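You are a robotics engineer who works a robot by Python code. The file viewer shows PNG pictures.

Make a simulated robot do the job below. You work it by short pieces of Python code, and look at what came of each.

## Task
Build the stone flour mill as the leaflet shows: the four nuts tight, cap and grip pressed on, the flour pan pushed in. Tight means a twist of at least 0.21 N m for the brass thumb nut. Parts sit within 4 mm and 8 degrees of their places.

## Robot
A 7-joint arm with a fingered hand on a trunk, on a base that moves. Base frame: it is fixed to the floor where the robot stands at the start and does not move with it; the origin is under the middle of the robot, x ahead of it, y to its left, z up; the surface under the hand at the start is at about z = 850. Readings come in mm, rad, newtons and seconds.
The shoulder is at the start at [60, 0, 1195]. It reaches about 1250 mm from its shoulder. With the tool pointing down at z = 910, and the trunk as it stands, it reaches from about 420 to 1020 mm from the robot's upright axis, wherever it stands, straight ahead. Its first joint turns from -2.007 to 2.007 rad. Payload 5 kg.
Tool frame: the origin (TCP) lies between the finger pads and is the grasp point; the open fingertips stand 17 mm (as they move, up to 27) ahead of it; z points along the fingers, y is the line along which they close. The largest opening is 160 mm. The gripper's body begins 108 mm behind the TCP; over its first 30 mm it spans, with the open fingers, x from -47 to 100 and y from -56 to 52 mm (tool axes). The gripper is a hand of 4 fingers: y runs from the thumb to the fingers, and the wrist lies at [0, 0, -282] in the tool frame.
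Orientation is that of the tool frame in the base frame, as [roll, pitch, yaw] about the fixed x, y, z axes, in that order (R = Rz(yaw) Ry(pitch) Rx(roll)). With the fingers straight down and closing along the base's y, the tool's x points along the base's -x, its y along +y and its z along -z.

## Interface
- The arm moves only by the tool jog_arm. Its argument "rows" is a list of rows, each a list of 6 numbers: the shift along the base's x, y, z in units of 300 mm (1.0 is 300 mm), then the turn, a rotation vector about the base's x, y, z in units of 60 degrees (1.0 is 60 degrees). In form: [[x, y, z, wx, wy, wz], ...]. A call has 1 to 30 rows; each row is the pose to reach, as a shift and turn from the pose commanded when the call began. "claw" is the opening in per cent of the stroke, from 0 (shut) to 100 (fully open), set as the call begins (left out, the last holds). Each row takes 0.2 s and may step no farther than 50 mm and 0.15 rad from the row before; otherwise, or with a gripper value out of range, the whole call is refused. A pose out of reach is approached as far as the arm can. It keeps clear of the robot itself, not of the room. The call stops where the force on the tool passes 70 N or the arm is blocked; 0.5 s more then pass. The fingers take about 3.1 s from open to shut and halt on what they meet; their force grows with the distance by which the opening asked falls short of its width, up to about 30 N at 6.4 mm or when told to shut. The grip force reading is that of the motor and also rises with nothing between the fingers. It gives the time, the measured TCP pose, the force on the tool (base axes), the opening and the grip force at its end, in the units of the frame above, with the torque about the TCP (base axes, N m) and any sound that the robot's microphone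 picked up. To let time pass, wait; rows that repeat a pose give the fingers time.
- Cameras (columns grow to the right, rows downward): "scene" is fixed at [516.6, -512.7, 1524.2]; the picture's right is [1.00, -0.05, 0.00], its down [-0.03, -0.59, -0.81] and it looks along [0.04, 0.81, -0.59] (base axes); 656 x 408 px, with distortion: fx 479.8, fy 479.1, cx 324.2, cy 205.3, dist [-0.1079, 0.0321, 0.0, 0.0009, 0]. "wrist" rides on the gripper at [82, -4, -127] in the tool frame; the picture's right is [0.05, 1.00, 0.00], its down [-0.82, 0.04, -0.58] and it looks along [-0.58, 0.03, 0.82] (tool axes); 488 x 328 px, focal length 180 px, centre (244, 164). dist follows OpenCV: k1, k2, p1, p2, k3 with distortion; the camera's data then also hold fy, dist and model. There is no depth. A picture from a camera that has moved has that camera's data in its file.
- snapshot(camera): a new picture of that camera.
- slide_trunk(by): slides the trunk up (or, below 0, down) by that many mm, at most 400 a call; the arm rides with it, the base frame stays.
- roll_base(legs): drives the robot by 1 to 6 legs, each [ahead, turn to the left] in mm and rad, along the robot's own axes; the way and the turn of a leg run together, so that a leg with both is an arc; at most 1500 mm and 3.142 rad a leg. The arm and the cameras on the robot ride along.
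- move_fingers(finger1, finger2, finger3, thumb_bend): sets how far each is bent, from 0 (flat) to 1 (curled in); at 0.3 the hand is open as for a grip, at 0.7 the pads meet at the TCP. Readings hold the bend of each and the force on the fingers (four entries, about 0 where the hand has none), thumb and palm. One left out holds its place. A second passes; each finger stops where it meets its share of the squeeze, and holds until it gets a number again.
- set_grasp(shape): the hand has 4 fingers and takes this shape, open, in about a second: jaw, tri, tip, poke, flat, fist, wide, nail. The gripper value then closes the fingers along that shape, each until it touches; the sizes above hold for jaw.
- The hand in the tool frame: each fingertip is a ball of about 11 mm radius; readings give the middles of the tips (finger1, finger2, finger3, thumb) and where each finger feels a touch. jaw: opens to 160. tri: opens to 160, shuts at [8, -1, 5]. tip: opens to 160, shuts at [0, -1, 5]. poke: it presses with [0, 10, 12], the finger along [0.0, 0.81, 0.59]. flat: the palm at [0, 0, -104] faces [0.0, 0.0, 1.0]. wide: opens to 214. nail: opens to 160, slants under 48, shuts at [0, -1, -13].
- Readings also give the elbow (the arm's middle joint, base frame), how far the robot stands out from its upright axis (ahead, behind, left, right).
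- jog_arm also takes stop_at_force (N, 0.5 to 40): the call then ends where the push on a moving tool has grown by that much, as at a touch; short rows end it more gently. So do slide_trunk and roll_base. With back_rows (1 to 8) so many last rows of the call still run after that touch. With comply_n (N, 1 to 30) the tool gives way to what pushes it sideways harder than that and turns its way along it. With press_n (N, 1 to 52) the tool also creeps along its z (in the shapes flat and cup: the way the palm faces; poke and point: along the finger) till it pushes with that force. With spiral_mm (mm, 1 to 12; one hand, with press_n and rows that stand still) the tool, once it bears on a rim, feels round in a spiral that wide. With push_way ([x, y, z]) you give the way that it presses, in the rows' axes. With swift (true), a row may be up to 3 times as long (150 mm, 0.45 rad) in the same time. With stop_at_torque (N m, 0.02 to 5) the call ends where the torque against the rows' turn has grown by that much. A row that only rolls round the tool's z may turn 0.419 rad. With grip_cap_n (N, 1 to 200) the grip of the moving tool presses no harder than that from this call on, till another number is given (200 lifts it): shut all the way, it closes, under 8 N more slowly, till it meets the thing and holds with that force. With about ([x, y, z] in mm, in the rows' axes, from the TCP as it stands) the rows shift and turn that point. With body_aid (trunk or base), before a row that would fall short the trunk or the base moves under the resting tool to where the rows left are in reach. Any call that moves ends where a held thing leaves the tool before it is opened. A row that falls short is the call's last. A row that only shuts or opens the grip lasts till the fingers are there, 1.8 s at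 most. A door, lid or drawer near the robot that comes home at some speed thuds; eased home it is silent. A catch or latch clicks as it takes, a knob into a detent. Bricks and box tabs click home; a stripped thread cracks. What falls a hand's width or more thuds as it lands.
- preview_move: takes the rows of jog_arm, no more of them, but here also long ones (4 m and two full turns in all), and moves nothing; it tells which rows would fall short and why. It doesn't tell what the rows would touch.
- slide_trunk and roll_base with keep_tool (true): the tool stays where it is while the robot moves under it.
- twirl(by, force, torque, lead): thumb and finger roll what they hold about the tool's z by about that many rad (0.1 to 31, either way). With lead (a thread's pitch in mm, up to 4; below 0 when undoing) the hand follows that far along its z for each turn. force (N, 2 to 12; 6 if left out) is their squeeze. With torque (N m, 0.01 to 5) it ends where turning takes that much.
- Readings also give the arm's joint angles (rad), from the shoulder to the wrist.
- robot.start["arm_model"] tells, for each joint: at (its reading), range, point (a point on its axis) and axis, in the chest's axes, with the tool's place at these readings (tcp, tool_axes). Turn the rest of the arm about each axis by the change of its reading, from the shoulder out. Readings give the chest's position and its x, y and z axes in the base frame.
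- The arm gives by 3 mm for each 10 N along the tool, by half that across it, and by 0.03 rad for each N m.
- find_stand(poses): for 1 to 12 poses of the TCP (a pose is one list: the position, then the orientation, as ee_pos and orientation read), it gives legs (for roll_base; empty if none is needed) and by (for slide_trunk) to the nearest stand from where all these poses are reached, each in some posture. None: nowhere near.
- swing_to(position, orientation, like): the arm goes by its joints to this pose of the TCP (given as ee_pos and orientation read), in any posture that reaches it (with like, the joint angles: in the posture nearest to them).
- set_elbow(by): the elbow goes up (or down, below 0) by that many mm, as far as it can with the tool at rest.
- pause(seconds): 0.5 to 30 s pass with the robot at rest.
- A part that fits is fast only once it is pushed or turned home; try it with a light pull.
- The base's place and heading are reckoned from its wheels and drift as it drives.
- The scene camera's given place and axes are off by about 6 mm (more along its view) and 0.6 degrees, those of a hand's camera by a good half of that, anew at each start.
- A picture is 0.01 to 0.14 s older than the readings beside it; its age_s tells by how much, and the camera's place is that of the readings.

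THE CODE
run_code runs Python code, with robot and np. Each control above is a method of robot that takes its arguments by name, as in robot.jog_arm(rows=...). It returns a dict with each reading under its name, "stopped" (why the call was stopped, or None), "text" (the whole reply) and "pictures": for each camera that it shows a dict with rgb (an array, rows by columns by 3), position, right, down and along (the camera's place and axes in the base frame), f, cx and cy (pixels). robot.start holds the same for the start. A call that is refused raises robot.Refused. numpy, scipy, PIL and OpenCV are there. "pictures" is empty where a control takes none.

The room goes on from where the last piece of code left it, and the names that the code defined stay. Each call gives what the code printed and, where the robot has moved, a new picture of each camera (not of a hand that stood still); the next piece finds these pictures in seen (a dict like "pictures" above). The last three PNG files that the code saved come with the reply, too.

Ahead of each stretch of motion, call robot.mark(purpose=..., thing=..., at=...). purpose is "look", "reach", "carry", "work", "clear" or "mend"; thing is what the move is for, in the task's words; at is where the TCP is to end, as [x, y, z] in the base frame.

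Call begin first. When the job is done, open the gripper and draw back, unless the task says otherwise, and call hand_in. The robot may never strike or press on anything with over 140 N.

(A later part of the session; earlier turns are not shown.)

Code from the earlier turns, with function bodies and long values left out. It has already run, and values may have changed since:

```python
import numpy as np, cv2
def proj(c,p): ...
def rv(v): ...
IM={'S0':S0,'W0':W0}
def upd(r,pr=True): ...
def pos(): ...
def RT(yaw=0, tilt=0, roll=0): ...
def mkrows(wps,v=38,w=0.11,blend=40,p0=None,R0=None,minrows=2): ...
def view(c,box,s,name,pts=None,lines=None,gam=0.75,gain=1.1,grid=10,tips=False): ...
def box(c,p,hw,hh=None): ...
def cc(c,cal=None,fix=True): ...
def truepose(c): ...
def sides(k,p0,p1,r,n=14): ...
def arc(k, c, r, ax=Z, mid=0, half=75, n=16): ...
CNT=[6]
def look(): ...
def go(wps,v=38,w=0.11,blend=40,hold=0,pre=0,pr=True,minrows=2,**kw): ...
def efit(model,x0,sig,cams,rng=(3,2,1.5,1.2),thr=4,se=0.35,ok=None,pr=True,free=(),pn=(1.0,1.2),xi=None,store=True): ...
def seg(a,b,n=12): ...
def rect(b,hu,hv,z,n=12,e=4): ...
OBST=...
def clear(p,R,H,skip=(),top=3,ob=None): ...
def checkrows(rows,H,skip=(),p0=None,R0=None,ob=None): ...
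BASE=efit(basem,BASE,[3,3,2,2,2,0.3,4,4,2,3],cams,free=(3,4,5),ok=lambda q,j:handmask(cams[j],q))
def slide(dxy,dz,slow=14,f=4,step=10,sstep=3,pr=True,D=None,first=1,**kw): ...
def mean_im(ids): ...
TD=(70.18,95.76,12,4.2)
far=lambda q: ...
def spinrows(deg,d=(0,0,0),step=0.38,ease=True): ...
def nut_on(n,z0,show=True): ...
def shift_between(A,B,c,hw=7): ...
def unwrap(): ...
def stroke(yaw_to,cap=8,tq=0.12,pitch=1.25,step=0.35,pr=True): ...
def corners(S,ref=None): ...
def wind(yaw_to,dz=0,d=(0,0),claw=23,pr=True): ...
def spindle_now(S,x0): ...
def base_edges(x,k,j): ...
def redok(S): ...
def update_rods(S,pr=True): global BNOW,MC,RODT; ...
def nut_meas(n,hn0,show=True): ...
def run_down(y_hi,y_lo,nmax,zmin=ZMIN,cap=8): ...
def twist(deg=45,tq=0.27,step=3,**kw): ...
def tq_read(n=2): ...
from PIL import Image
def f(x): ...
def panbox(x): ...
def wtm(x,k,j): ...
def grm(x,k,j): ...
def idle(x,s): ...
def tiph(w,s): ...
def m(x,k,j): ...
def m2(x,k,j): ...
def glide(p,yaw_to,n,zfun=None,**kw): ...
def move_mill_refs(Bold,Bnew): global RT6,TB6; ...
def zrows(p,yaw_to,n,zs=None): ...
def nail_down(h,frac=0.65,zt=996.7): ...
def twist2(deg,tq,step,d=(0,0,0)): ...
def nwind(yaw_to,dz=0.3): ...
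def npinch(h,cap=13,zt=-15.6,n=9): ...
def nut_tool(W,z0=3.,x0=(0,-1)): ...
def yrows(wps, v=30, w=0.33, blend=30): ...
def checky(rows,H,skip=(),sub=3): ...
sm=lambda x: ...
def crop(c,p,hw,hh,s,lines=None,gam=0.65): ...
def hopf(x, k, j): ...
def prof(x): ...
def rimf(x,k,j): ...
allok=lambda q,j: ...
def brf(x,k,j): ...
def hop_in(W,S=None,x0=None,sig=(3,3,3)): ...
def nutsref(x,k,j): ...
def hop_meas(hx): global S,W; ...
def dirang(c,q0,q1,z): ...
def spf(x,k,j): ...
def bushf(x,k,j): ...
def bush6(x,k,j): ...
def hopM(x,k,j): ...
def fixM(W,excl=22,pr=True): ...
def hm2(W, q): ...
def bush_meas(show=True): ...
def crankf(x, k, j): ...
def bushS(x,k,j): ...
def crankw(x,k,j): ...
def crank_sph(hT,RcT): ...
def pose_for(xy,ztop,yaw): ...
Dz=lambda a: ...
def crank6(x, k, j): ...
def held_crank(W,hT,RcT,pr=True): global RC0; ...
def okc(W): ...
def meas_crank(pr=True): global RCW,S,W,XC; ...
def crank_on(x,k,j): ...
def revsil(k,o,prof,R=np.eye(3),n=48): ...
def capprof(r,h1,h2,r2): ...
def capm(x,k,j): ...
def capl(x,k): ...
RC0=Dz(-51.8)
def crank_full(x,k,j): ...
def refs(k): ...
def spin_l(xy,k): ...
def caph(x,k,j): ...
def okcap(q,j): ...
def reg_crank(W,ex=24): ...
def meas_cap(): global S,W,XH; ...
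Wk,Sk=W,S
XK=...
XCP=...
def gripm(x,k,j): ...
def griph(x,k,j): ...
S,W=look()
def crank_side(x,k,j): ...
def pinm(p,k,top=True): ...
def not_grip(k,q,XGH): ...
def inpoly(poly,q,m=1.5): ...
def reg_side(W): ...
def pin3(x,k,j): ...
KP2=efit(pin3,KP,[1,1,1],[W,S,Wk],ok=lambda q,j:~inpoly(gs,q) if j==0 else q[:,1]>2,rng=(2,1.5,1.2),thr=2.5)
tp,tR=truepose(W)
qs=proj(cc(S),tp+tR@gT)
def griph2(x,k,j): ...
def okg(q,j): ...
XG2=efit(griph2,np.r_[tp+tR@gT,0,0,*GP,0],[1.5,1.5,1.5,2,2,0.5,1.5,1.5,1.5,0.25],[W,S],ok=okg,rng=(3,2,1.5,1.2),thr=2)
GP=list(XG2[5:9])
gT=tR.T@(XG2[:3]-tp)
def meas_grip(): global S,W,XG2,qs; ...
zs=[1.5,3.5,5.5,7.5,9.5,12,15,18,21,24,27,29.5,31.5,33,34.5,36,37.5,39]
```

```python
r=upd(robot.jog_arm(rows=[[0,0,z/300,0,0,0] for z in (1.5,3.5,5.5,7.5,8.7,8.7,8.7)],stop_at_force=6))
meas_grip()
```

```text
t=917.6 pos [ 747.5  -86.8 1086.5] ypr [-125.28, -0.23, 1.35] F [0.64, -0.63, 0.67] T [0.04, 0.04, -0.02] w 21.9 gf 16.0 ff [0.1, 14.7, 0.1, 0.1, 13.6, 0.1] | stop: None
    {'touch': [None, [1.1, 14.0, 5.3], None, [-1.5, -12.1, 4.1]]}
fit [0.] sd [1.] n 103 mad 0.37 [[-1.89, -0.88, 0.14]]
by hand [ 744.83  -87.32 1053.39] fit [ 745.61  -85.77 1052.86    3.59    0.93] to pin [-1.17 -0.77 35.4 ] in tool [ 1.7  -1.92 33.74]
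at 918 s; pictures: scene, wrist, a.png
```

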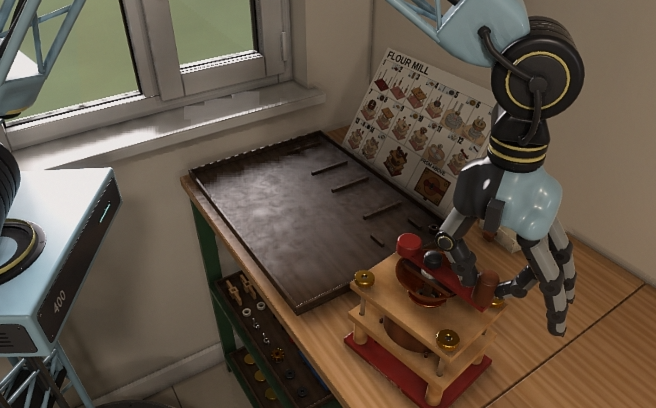

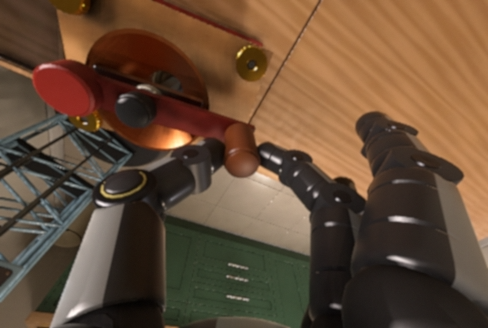

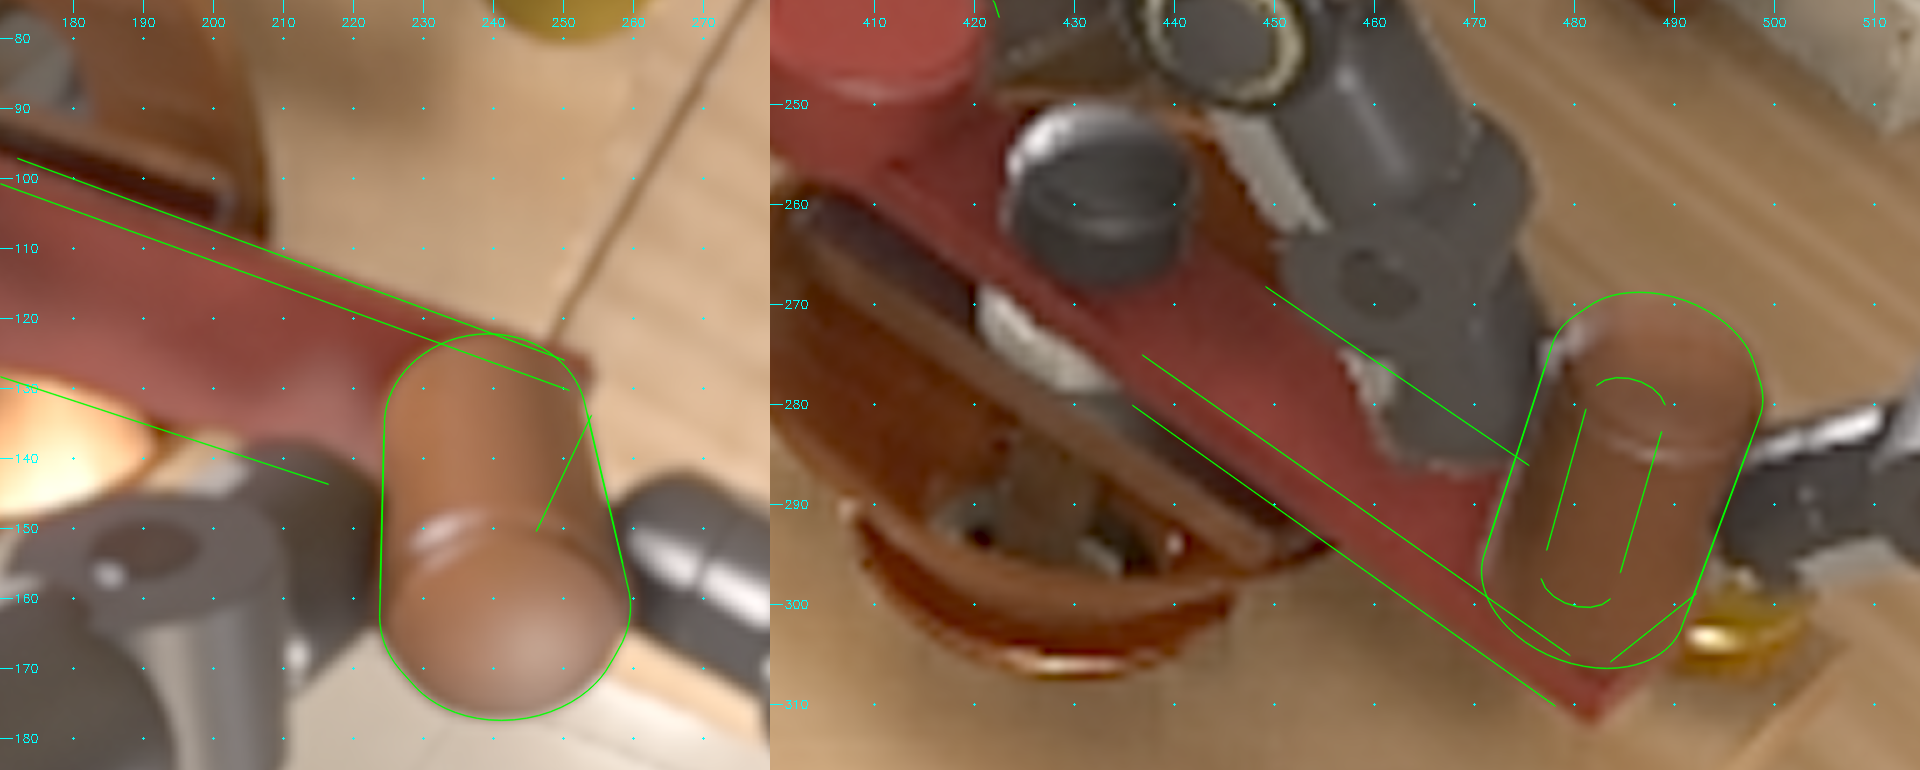

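```python
Sb=S
r=upd(robot.jog_arm(rows=[[0,0,z/300,0,0,0] for z in (1.5,3,4.5,6,7,7,7)],stop_at_force=3))
meas_grip()
Image.fromarray(np.hstack([view(c,(465,255,505,320),14,None,gam=0.6) for c in (Sk,Sb,S)])).save('b.png')
```

```text
t=919.2 pos [ 747.2  -87.  1091.9] ypr [-125.34, -0.23, 1.47] F [-0.07, 0.87, -0.81] T [0.0, -0.01, -0.03] w 21.7 gf 16.1 ff [0.1, 14.1, 0.1, 0.0, 14.8, 0.1] | stop: None
    {'touch': [None, [0.8, 12.5, 4.6], None, [-1.3, -13.7, 3.9]]}
fit [0.] sd [1.] n 119 mad 0.34 [[-0.72, 0.24, 1.02]]
by hand [ 745.75  -86.42 1059.67] fit [ 746.67  -85.97 1058.09    0.49   -1.82] to pin [-2.23 -0.57 30.17] in tool [ 0.89 -1.19 34.81]
at 919 s; pictures: scene, wrist, a.png, b.png
```

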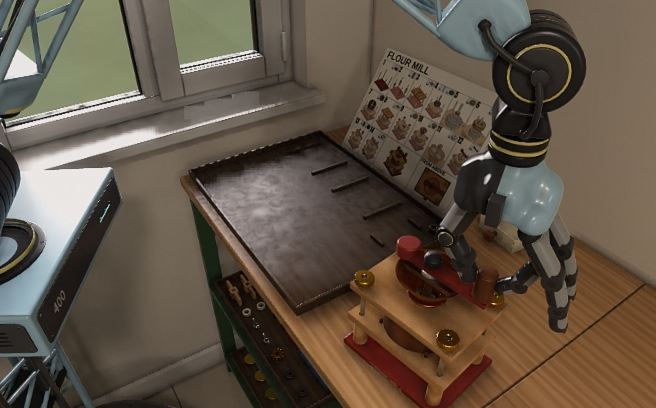

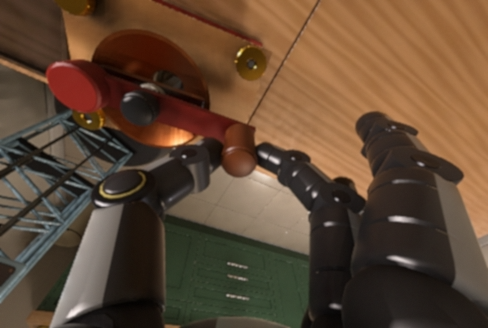

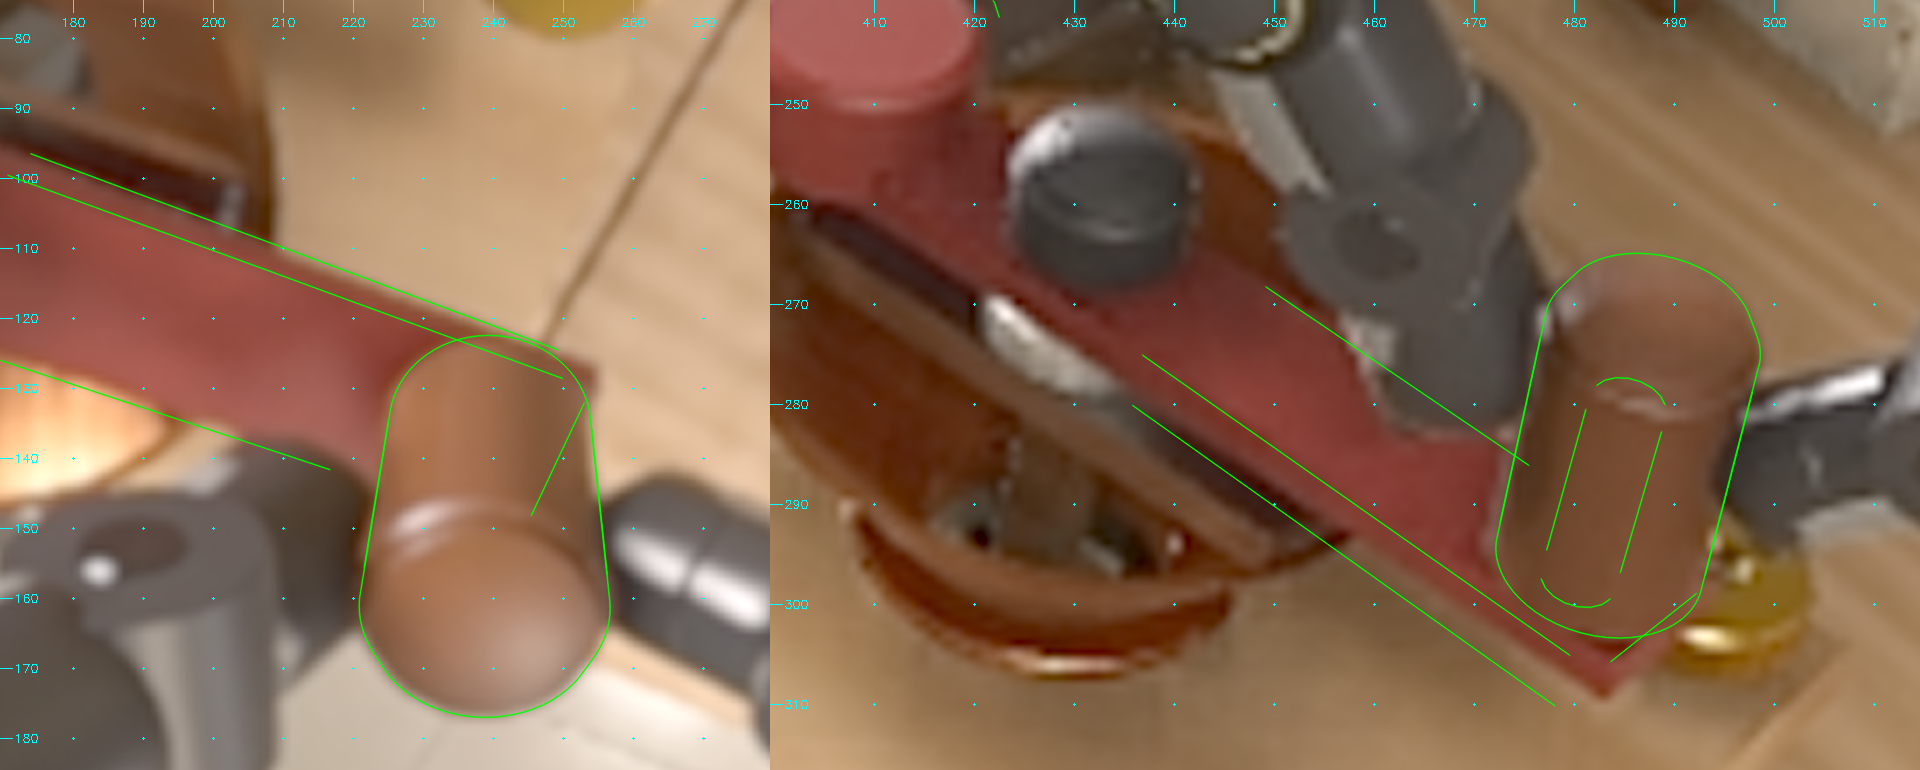

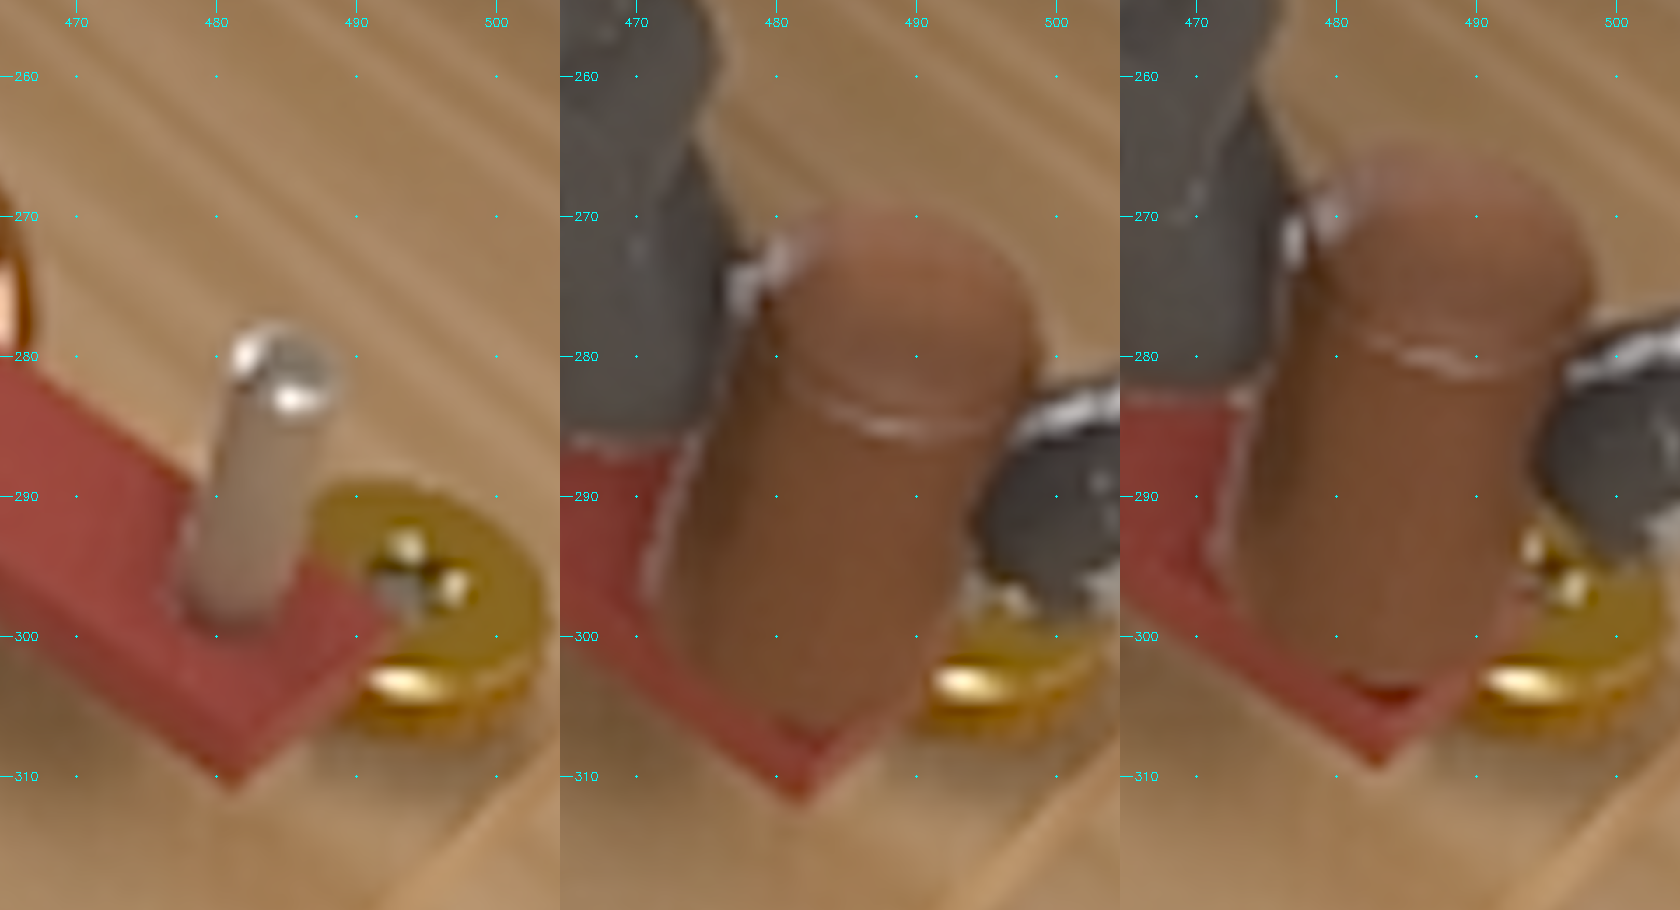

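```python
n=CNT[0]; sts=[n-3,n-2,n-1,n]
def both(x,k,j):
    # x[:6] crank pose, x[6] gap, x[7:9] grip side offset
    R=rv(np.radians(x[3:6]))@RC0; o=np.array(x[:3]); P=lambda u,v,z=0:o+R@np.array([u,v,z],float); hw=12.2
    near=np.sign((k['position']-o)@R[:,1]); g=P(85.3+x[7],x[8],x[6])
    if j==0: L=[seg(P(22,-near*hw),P(45,-near*hw),8),seg(P(25,near*hw,-9.7),P(70,near*hw,-9.7),16)]
    else: L=[seg(P(52,near*hw,-9.7),P(96,near*hw,-9.7),20),seg(P(-20,near*hw),P(70,near*hw),26),seg(P(97.15,near*11,-9.7),P(97.15,0,-9.7),8)]
    L+=[arc(k,P(-43.5,0,14.1),17.8,R[:,2],180,80,16)]
    L+=[revsil(k,g,capprof(*GP),R,n=72)]+sides(k,g+R[:,2]*3,g+R[:,2]*37,GP[0],16)
    return L
outs=[]
for i,tl in zip(sts,(1,7,2.5,-1.5)):
    Wi,Si=IM['W%d'%i],IM['S%d'%i]; Wi.pop('fix',None)
    efit(lambda x,k,j:refs(k),[0.],[1.],[Wi],ok=lambda q,j:(q[:,1]>2)&(q[:,1]<85)&hm2(Wi,q),rng=(3,2,1.5,1.2),thr=3,free=(0,),pn=(1.3,1.0),pr=False)
    ax=RC0[:,1]*tl; xi=np.r_[XK[:2],1056.2+abs(tl)*0.25,ax[0],ax[1],-1.0,0.8,0,0]
    qs=proj(cc(Si),xi[:3]+rv(np.radians(xi[3:6]))@RC0@[85.3,0,0])
    ok=lambda q,j: ~((q[:,1]>141)&(q[:,1]<166)) if j==0 else ~((q[:,1]<qs[1]-1)&(q[:,1]>qs[1]-19)&(q[:,0]>qs[0]))&~((q[:,1]<qs[1]-8)&(q[:,0]<qs[0]+1)&(q[:,0]>qs[0]-13)&(q[:,1]>qs[1]-33)&(q[:,1]<qs[1]-12))
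    x=efit(both,xi,[0.7,0.7,1.5,3,3,2,2,0.3,0.3],[Wi,Si],ok=ok,rng=(2.5,2,1.5,1.2),thr=2.5)
    xc_=efit(caph,XCP,[0.5,0.5,2,0.05,0.1,0.1,0.1,0.5,0.5],[Si],ok=lambda q,j:(q[:,1]>257)|(q[:,0]<428),rng=(2,1.5,1.2),thr=2,pr=False); print('   cap',xc_[:3])
    outs.append(view(Si,(465,285,500,320),13,None,gam=0.6,lines=both(x,cc(Si),1)))
xc_=efit(caph,XCP,[0.5,0.5,2,0.05,0.1,0.1,0.1,0.5,0.5],[Sk],ok=lambda q,j:(q[:,1]>257)|(q[:,0]<428),rng=(2,1.5,1.2),thr=2,pr=False); print('cap before',xc_[:3])
Image.fromarray(np.vstack([np.hstack(outs),np.hstack([view(IM['S%d'%i],(465,285,500,320),13,None,gam=0.6) for i in sts])])).save('a.png')
```

```text
fit [ 694.2   -18.08 1057.3     1.35    0.16   -0.99   -0.61    0.32    0.27] sd [0.17 0.16 0.17 0.27 0.31 0.15 0.29 0.2  0.23] n 210 mad 0.25 []
   cap [ 694.03  -17.47 1057.71]
fit [ 694.09  -18.42 1058.69    7.96    2.54   -0.36   -0.75    0.29    0.24] sd [0.16 0.18 0.17 0.3  0.32 0.16 0.31 0.2  0.22] n 207 mad 0.23 []
   cap [ 694.65  -17.59 1059.2 ]
fit [ 694.24  -17.86 1057.56    3.7    -0.19   -0.63   -0.9     0.35    0.07] sd [0.18 0.16 0.18 0.29 0.32 0.17 0.32 0.2  0.24] n 213 mad 0.28 []
   cap [ 694.35  -17.52 1058.37]
fit [ 694.11  -18.73 1056.78    0.18   -2.78   -0.24   -0.65    0.44    0.13] sd [0.19 0.18 0.2  0.28 0.31 0.2  0.33 0.21 0.23] n 203 mad 0.27 []
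   cap [ 694.4   -17.6  1057.78]
cap before [ 694.27  -17.56 1058.17]
at 919 s; pictures: a.png
```

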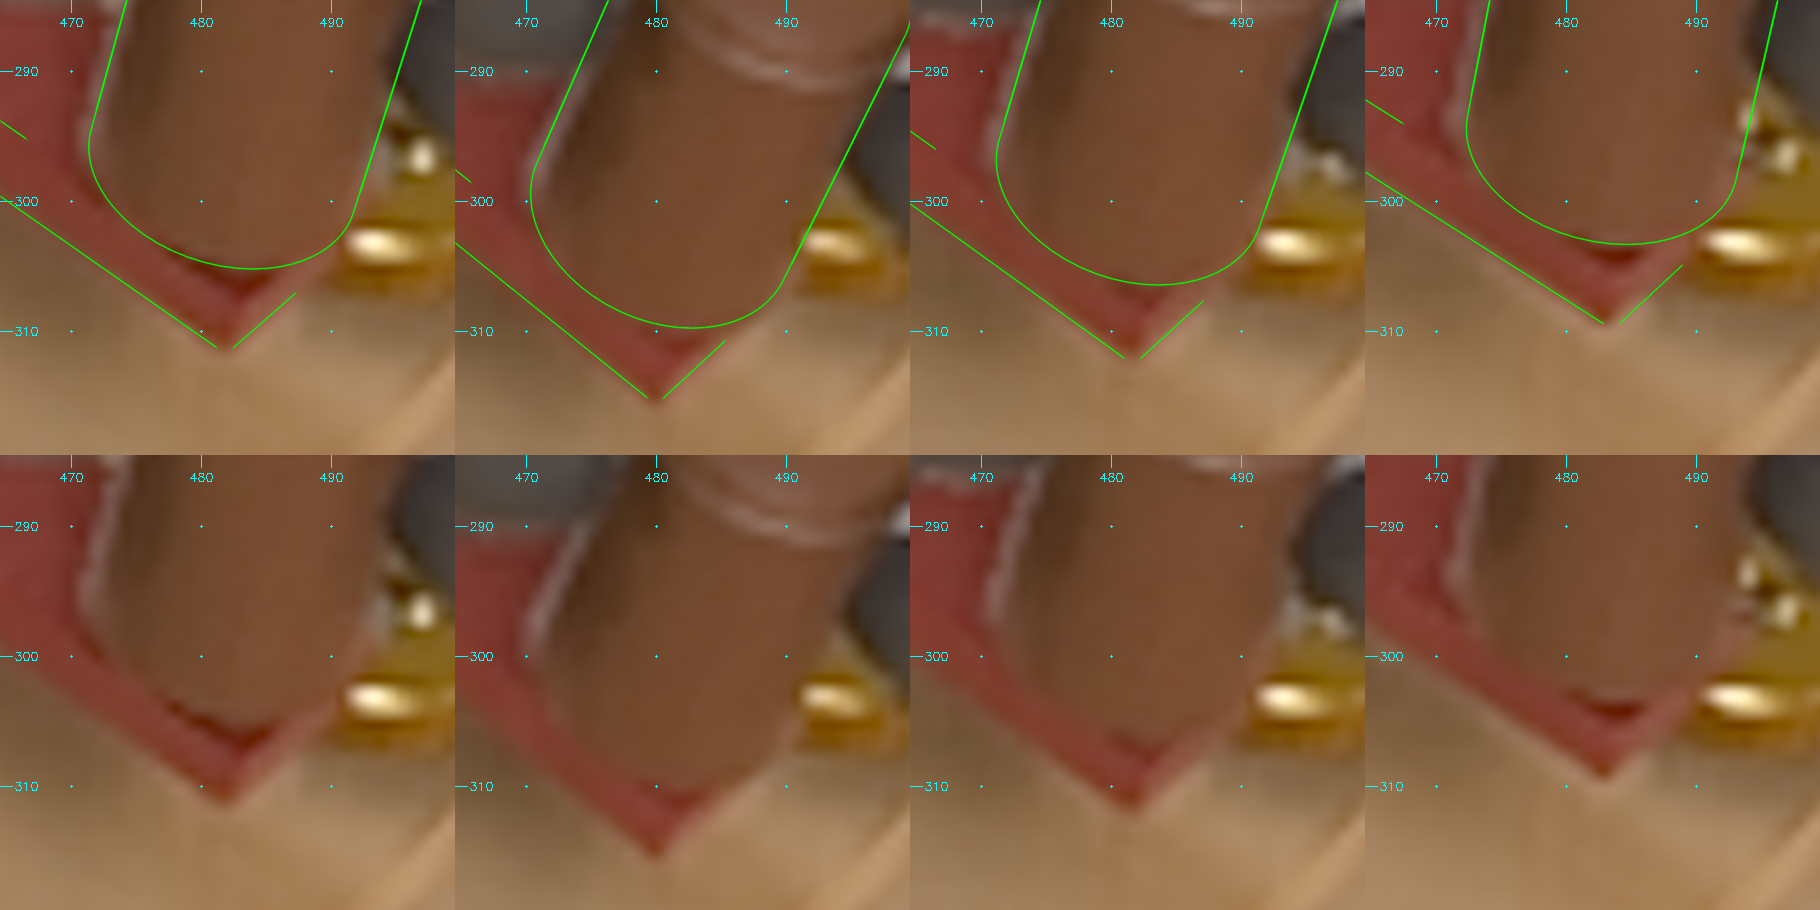

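```python
OBST['grip']=('c',np.array([746.3,-86.3,0]),13.8,1056,1103); OBST.pop('crankpin',None)
OBST['cap']=('c',np.array([694.3,-17.6,0]),12.8,1057,1072.6)
r=upd(robot.jog_arm(rows=[[0,0,-1.3/300,0,0,0],[0,0,-2.4/300,0,0,0]]))
robot.mark(purpose='clear',thing='grip',at=(pos()+[0,0,42]).tolist())
r=upd(robot.jog_arm(rows=[[0,0,z/300,0,0,0] for z in (0,0.5,7,24,42)],claw=23))
S,W=look()
view(S,box(S,[715,-45,1060],65,55),8,'a.png')
Rp=RT(-52,0,-1.5); pp=np.array([694.3,-17.6,1087.0]); pp[:2]+=1.3*Rp[:2,1]
wps=[(pp+[8,-10,48],RT(-62,0,-1.5)),(pp+[0,0,9],Rp)]
rows=mkrows(wps,v=30,blend=[30]); print(len(rows),checkrows(rows,tiph(10,0),skip=('spindle',)),checkrows(rows[:5],tiph(36,0),skip=('spindle',)))
print(clear(pp,Rp,tiph(8,0),skip=('cap','spindle'),top=4))
```

```text
t=919.9 pos [ 744.8  -87.9 1090.8] ypr [-125.34, -0.11, 1.47] F [0.2, -0.7, -1.1] T [-0.01, -0.01, -0.02] w 21.7 gf 15.8 ff [0.0, 14.6, 0.0, 0.0, 14.4, 0.0] | stop: None
    {'touch': [None, [1.3, 12.1, 4.7], None, [-1.1, -14.2, 4.6]]}
t=922.4 pos [ 746.2  -87.8 1132.6] ypr [-125.34, -0.06, 1.64] F [0.7, -0.6, 0.6] T [-0.01, 0.01, -0.01] w 36.0 gf 0.1 ff [0.1, 0.1, 0.0, 0.1, 0.0, 0.0] | stop: None
14 [(6.7, 13, 'cap', [0, -19, 4]), (12.6, 12, 'cap', [0, -19, 4]), (13.1, 0, 'grip', [0, -19, 4])] [(14.9, 2, 'grip', [0, 28, 6]), (15.0, 3, 'grip', [0, 28, 6]), (15.8, 4, 'grip', [0, 28, 6])]
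[(13.5, 'crank', [0, -18, 4]), (16.5, 'crankwt', [0, -18, 4]), (30.1, 'hopM', [0, -18, 4]), (61.1, 'grip', [0, -18, 4])]
at 922 s; pictures: scene, wrist, a.png
```

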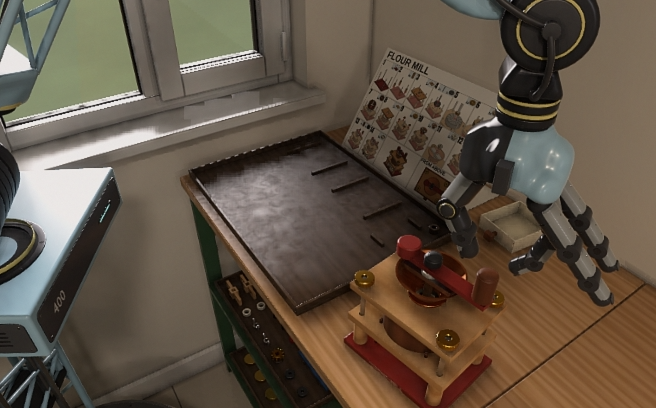

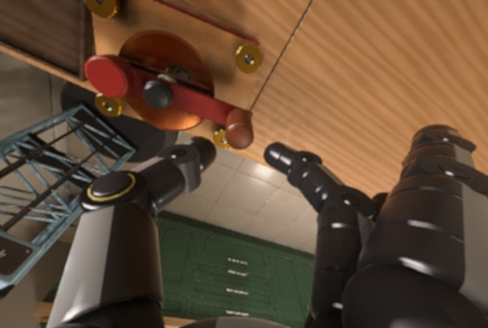

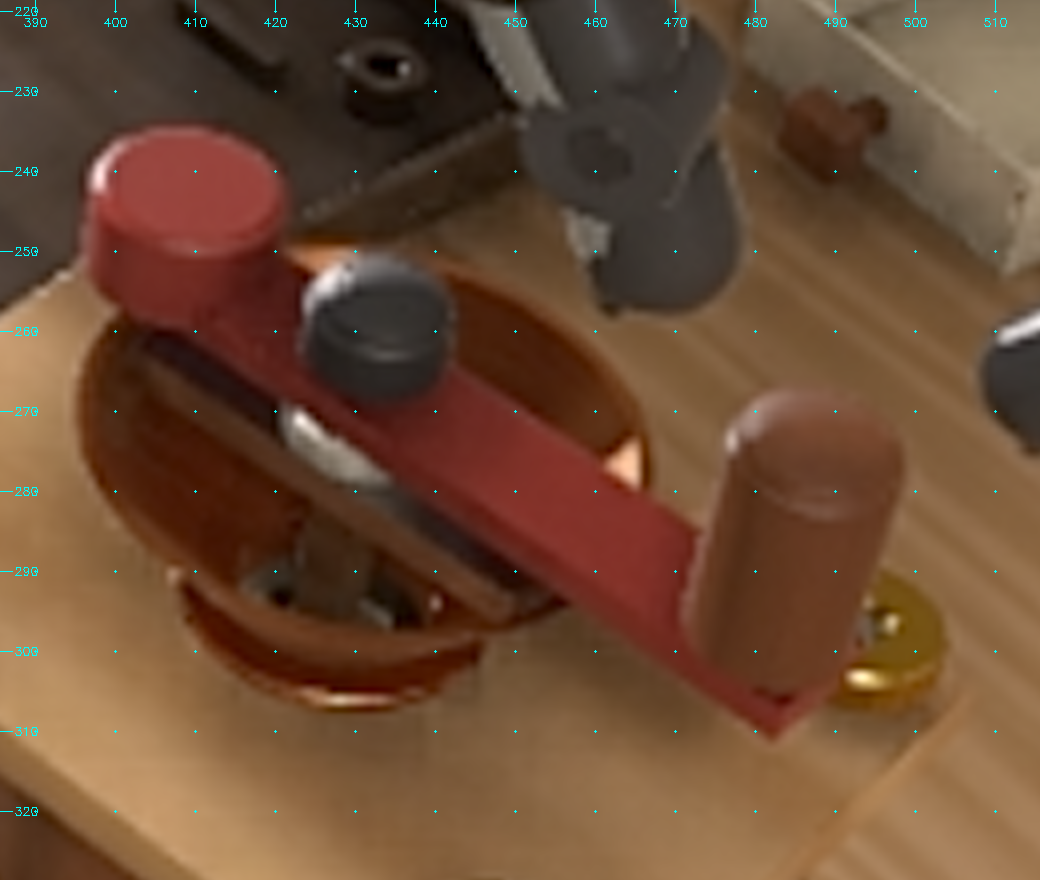

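```python
robot.mark(purpose='work',thing='cap',at=pp.tolist())
wps=[(pp+[6,-8,48],RT(-62,0,-1.5)),(pp+[0,0,10],Rp)]
r=go(wps,v=36,w=0.13,blend=[30],claw=5,grip_cap_n=30); unwrap()
S,W=look(); fixM(W,excl=0); tp,tR=truepose(W)
print(W['tips'][[1,3]],'cap top in tool',tR.T@(np.array([694.3,-17.6,1072.5])-tp))
view(W,(195,100,285,190),10,'a.png',gam=0.55,lines=caph(XCP,cc(W),0),tips=True)
```

```text
t=925.3 pos [ 695.   -16.2 1097.9] ypr [-51.77, 0.06, 0.95] F [0.2, 0.4, -0.5] T [0.0, 0.06, 0.02] w 7.5 gf 0.1 ff [0.0, 0.0, 0.0, 0.0, 0.1, 0.0] | stop: None
fit [0.] sd [1.] n 94 mad 0.19 [[0.27, 2.13, -0.69]]
[[  0.5  14.    6.6]
 [ -0.3 -16.4   4. ]] cap top in tool [-2.2  -3.36 24.65]
at 925 s; pictures: scene, wrist, a.png
```

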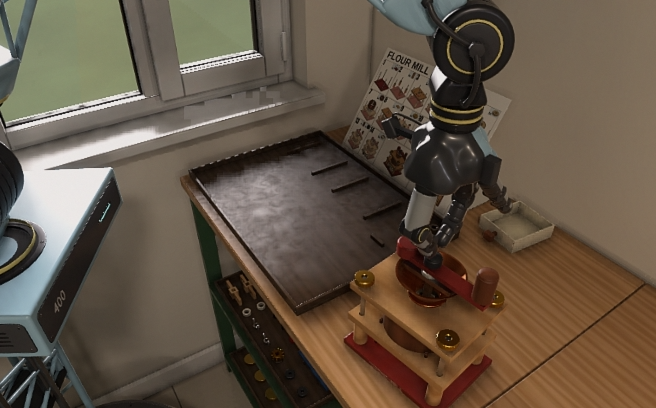

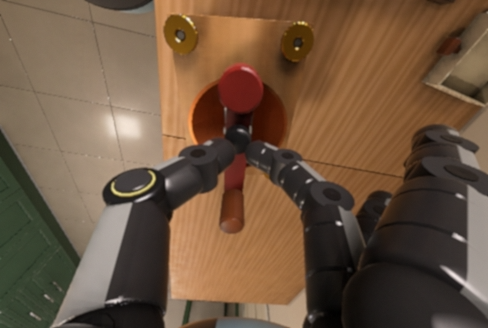

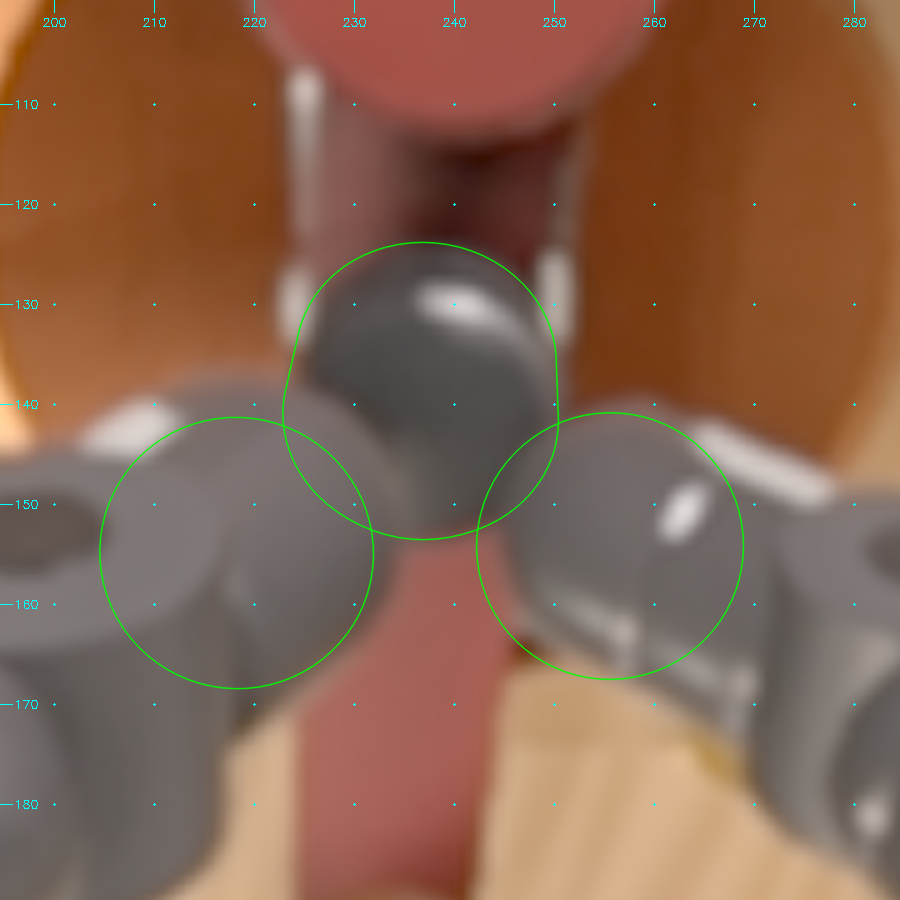

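```python
zs=[1,3,5.5,8,10,11.5,13,14.5,16,17.5,19,20.5,22]
r=upd(robot.jog_arm(rows=[[-0.3/300,-1.9/300,-z/300,0,0,0] for z in zs],stop_at_force=13))
S,W=look()
xc_=efit(caph,XCP,[0.5,0.5,2,0.05,0.1,0.1,0.1,0.5,0.5],[S],ok=lambda q,j:(q[:,1]>260),rng=(2,1.5,1.2),thr=2,pr=False); print('cap',xc_[:3])
view(S,box(S,[700,-25,1065],40,35),12,'a.png',lines=caph(XCP,cc(S),0))
```

```text
t=928.1 pos [ 695.8  -17.4 1086.9] ypr [-51.77, 0.06, 1.01] F [0.6, 0.6, 6.0] T [0.01, 0.01, -0.04] w 6.9 gf 0.0 ff [0.0, 0.6, 0.0, 0.0, 3.5, 0.0] | stop: stopped in row 12: the force on the tool changed by as much as was asked; the commanded pose now lies on the row's line, as far along as the tool got
    {'touch': [None, [-0.1, 9.7, 14.7], None, [-0.2, -11.5, 14.3]]}
cap [ 694.3   -17.65 1057.48]
at 928 s; pictures: scene, wrist, a.png
```

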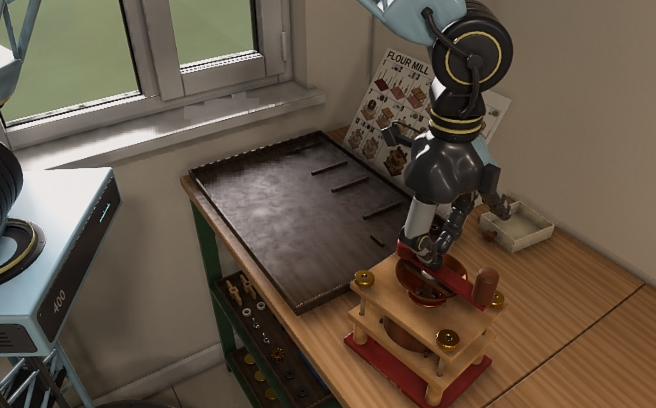

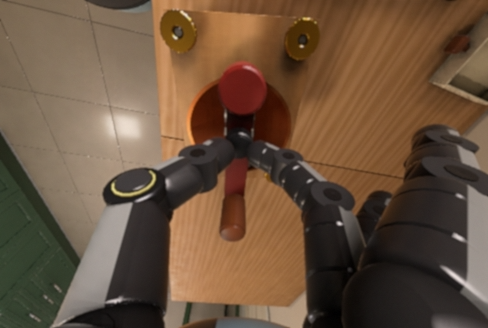

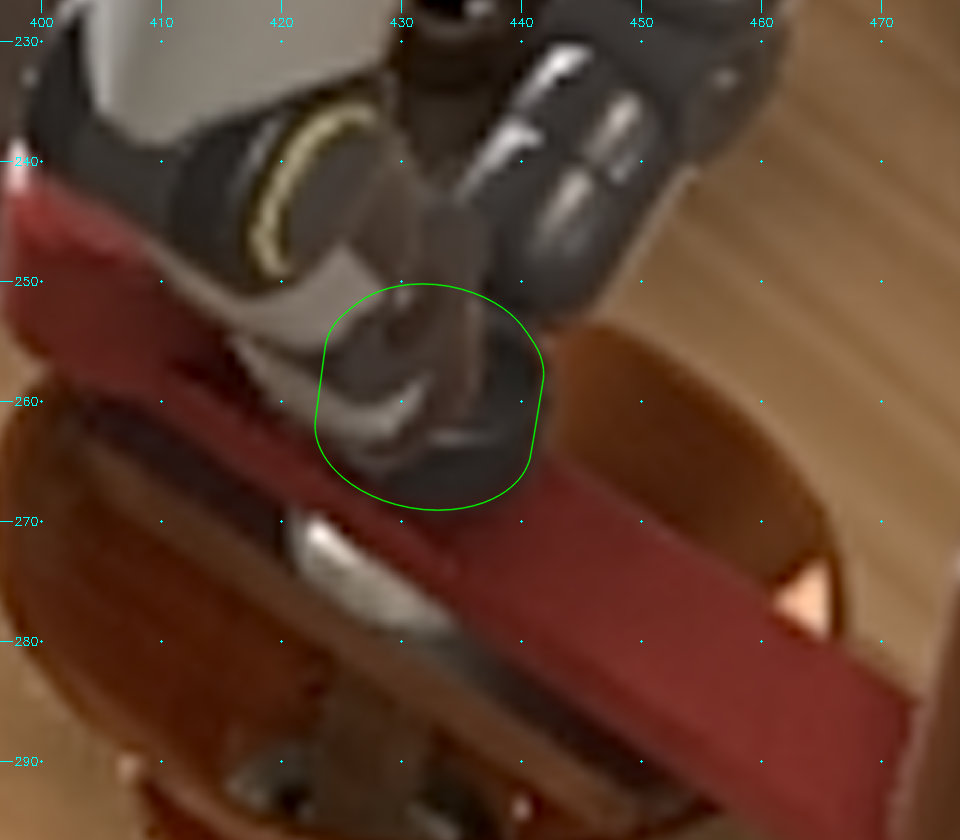

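```python
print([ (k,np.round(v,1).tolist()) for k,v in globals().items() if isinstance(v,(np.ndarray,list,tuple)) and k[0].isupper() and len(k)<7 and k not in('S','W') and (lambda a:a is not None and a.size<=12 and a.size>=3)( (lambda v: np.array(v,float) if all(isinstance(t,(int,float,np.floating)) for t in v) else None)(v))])
print(list(IM.keys())[:40])
print(TD)
```

```text
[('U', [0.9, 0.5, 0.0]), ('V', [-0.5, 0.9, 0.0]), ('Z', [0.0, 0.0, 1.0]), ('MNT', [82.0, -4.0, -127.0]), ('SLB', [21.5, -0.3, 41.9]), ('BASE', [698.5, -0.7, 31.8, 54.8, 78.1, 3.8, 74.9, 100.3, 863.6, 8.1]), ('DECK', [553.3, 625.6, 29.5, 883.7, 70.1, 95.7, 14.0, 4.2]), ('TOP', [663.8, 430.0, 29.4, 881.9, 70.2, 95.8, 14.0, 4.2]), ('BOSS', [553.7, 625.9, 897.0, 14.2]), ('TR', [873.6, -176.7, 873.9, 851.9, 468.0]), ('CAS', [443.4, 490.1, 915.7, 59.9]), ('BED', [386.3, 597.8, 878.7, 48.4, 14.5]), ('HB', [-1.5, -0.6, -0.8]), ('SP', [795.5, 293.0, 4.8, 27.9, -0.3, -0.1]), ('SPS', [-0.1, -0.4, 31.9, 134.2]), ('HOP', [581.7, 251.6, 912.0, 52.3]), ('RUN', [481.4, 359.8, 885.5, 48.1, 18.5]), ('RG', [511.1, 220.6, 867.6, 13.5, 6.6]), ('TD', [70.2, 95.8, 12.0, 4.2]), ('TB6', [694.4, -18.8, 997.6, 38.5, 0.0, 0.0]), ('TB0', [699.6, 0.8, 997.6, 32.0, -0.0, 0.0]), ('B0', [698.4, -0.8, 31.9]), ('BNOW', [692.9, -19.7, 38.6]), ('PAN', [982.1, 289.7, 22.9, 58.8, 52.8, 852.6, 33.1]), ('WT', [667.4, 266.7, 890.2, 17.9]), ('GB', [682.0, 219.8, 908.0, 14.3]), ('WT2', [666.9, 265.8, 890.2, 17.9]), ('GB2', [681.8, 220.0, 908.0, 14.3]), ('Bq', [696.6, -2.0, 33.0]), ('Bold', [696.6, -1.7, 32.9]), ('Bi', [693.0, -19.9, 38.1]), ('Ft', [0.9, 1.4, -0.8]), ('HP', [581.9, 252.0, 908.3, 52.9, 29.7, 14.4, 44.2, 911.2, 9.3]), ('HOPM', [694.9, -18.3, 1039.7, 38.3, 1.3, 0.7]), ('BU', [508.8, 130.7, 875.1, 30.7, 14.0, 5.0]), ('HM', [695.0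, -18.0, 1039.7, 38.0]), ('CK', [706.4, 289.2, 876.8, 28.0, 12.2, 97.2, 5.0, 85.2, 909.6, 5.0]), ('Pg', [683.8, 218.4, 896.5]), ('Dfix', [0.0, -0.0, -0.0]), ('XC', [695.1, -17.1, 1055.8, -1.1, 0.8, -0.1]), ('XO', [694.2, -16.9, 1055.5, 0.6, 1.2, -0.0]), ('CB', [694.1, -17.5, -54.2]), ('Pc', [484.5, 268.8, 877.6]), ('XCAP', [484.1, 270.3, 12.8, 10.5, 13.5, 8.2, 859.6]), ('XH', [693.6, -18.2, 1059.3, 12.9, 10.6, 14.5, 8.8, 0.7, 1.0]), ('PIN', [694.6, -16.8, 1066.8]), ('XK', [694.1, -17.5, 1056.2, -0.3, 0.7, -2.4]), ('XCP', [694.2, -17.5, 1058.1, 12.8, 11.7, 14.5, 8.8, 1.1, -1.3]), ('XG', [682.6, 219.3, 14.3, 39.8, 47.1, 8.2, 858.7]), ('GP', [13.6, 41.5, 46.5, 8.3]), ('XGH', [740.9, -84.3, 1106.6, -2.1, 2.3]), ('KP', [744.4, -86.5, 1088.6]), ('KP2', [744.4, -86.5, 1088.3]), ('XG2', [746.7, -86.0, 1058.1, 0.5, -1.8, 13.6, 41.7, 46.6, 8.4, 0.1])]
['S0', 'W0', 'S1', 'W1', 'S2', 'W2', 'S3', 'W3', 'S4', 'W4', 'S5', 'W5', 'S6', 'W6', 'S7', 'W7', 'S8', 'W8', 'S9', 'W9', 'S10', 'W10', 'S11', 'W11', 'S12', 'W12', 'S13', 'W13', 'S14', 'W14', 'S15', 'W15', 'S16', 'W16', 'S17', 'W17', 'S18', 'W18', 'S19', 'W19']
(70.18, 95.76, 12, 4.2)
at 928 s; pictures: none, as the robot has not moved
```

```python
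def best_views(p,rng_):
    cand=[]
    for i in rng_:
        n='W%d'%i
        if n not in IM or 'tcp' not in IM[n]: continue
        c=IM[n]; k=cc(c); dep=(p-k['position'])@k['along']; q=proj(k,p)
        if dep>20 and 30<q[0]<458 and 20<q[1]<300 and hm2(c,q[None])[0]: cand.append((round(float(np.linalg.norm(p-k['position']))),n,q.round().tolist()))
    return sorted(cand)
print(best_views(np.array([698,-1,865.]),range(0,45))[:12])
print(best_views(np.array([982,290,870.]),range(0,CNT[0]+1))[:12])
S0=mean_im([0,1,2])
o=view(S0,box(S0,[698,-1,865],85,62),7,'a.png',gam=0.55,lines=rect(BASE[:3],74.9,100.3,863.6,12,0))
```

```text
[(176, 'W17', [292.0, 24.0]), (198, 'W32', [242.0, 122.0]), (214, 'W13', [150.0, 145.0]), (219, 'W37', [242.0, 117.0]), (239, 'W36', [239.0, 113.0]), (274, 'W31', [244.0, 102.0]), (292, 'W42', [237.0, 99.0]), (292, 'W43', [237.0, 99.0]), (296, 'W30', [244.0, 96.0]), (308, 'W21', [319.0, 22.0]), (312, 'W41', [237.0, 94.0]), (323, 'W16', [268.0, 30.0])]
[(385, 'W38', [193.0, 176.0]), (499, 'W144', [189.0, 229.0]), (500, 'W143', [189.0, 229.0]), (505, 'W141', [189.0, 223.0]), (505, 'W142', [189.0, 225.0]), (523, 'W37', [274.0, 275.0]), (532, 'W36', [271.0, 268.0]), (533, 'W52', [270.0, 263.0]), (552, 'W234', [39.0, 164.0]), (559, 'W42', [267.0, 243.0]), (559, 'W43', [267.0, 244.0]), (565, 'W233', [48.0, 158.0])]
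at 928 s; pictures: a.png
```

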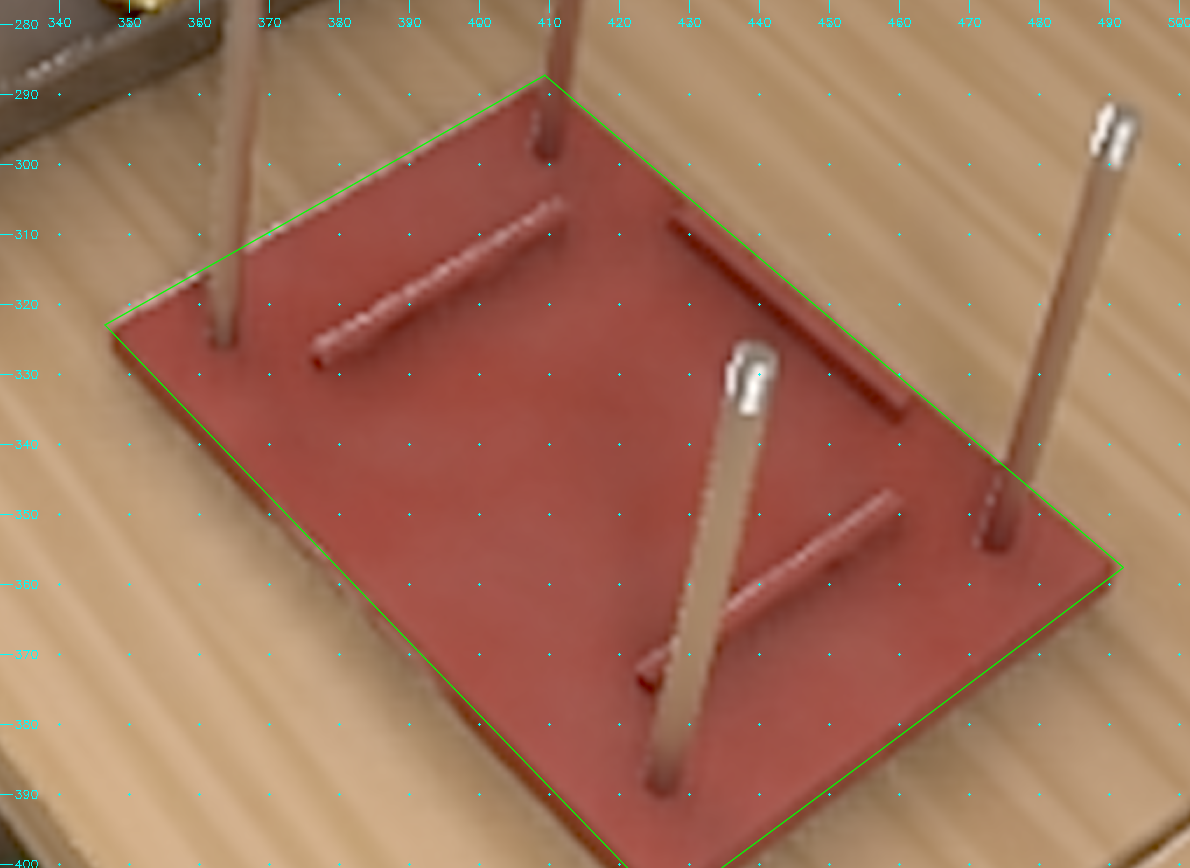

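```python
def recb(c,b,u0,u1,v0,v1,z,s=4,gam=0.55,gain=1.0):
    gu=u1-(np.arange(int((u1-u0)*s))+.5)/s; gv=v1-(np.arange(int((v1-v0)*s))+.5)/s
    uu,vv=np.meshgrid(gu,gv,indexing='ij'); t=np.radians(b[2]); eu=np.array([np.cos(t),np.sin(t),0]); ev=np.array([-np.sin(t),np.cos(t),0])
    P=uu.reshape(-1,1)*eu+vv.reshape(-1,1)*ev+[b[0],b[1],z]
    q=proj(cc(c),P).reshape(*uu.shape,2).astype(np.float32)
    o=cv2.remap(c['rgb'].astype(np.float32),q[...,0],q[...,1],cv2.INTER_CUBIC); o=np.ascontiguousarray((255*np.clip(gain*o/255,0,1)**gam).astype(np.uint8))
    for u in range(int(np.ceil(u0/10)*10),int(u1),10):
        for v in range(int(np.ceil(v0/10)*10),int(v1),10): cv2.circle(o,(int((v1-v)*s),int((u1-u)*s)),1,(0,255,255),-1)
        cv2.putText(o,str(u),(0,int((u1-u)*s)+4),0,0.38,(0,255,255),1)
    for v in range(int(np.ceil(v0/10)*10),int(v1),10): cv2.putText(o,str(v),(int((v1-v)*s)-12,10),0,0.36,(0,255,255),1)
    return o
ims=[recb(c,BASE[:3],-85,85,-105,105,863.6,4) for c in (S0,IM['W13'],IM['W17'],IM['W16'])]
Image.fromarray(np.vstack([np.hstack(ims[:2]),np.hstack(ims[2:])])).save('a.png')
for n in ('W13','W17','W16'):
    k=cc(IM[n]); d=k['position']-np.r_[BASE[:2],863.6]; t=np.radians(BASE[2]); print(n,d@[np.cos(t),np.sin(t),0],d@[-np.sin(t),np.cos(t),0],d[2])
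```

```text
W13 -5.654384053331001 131.16901243848346 170.09079135320997
W17 -13.863115380029964 -36.712037907017056 172.79207837885917
W16 -14.996208899061275 -38.154852206853406 321.692123523247
at 928 s; pictures: a.png
```

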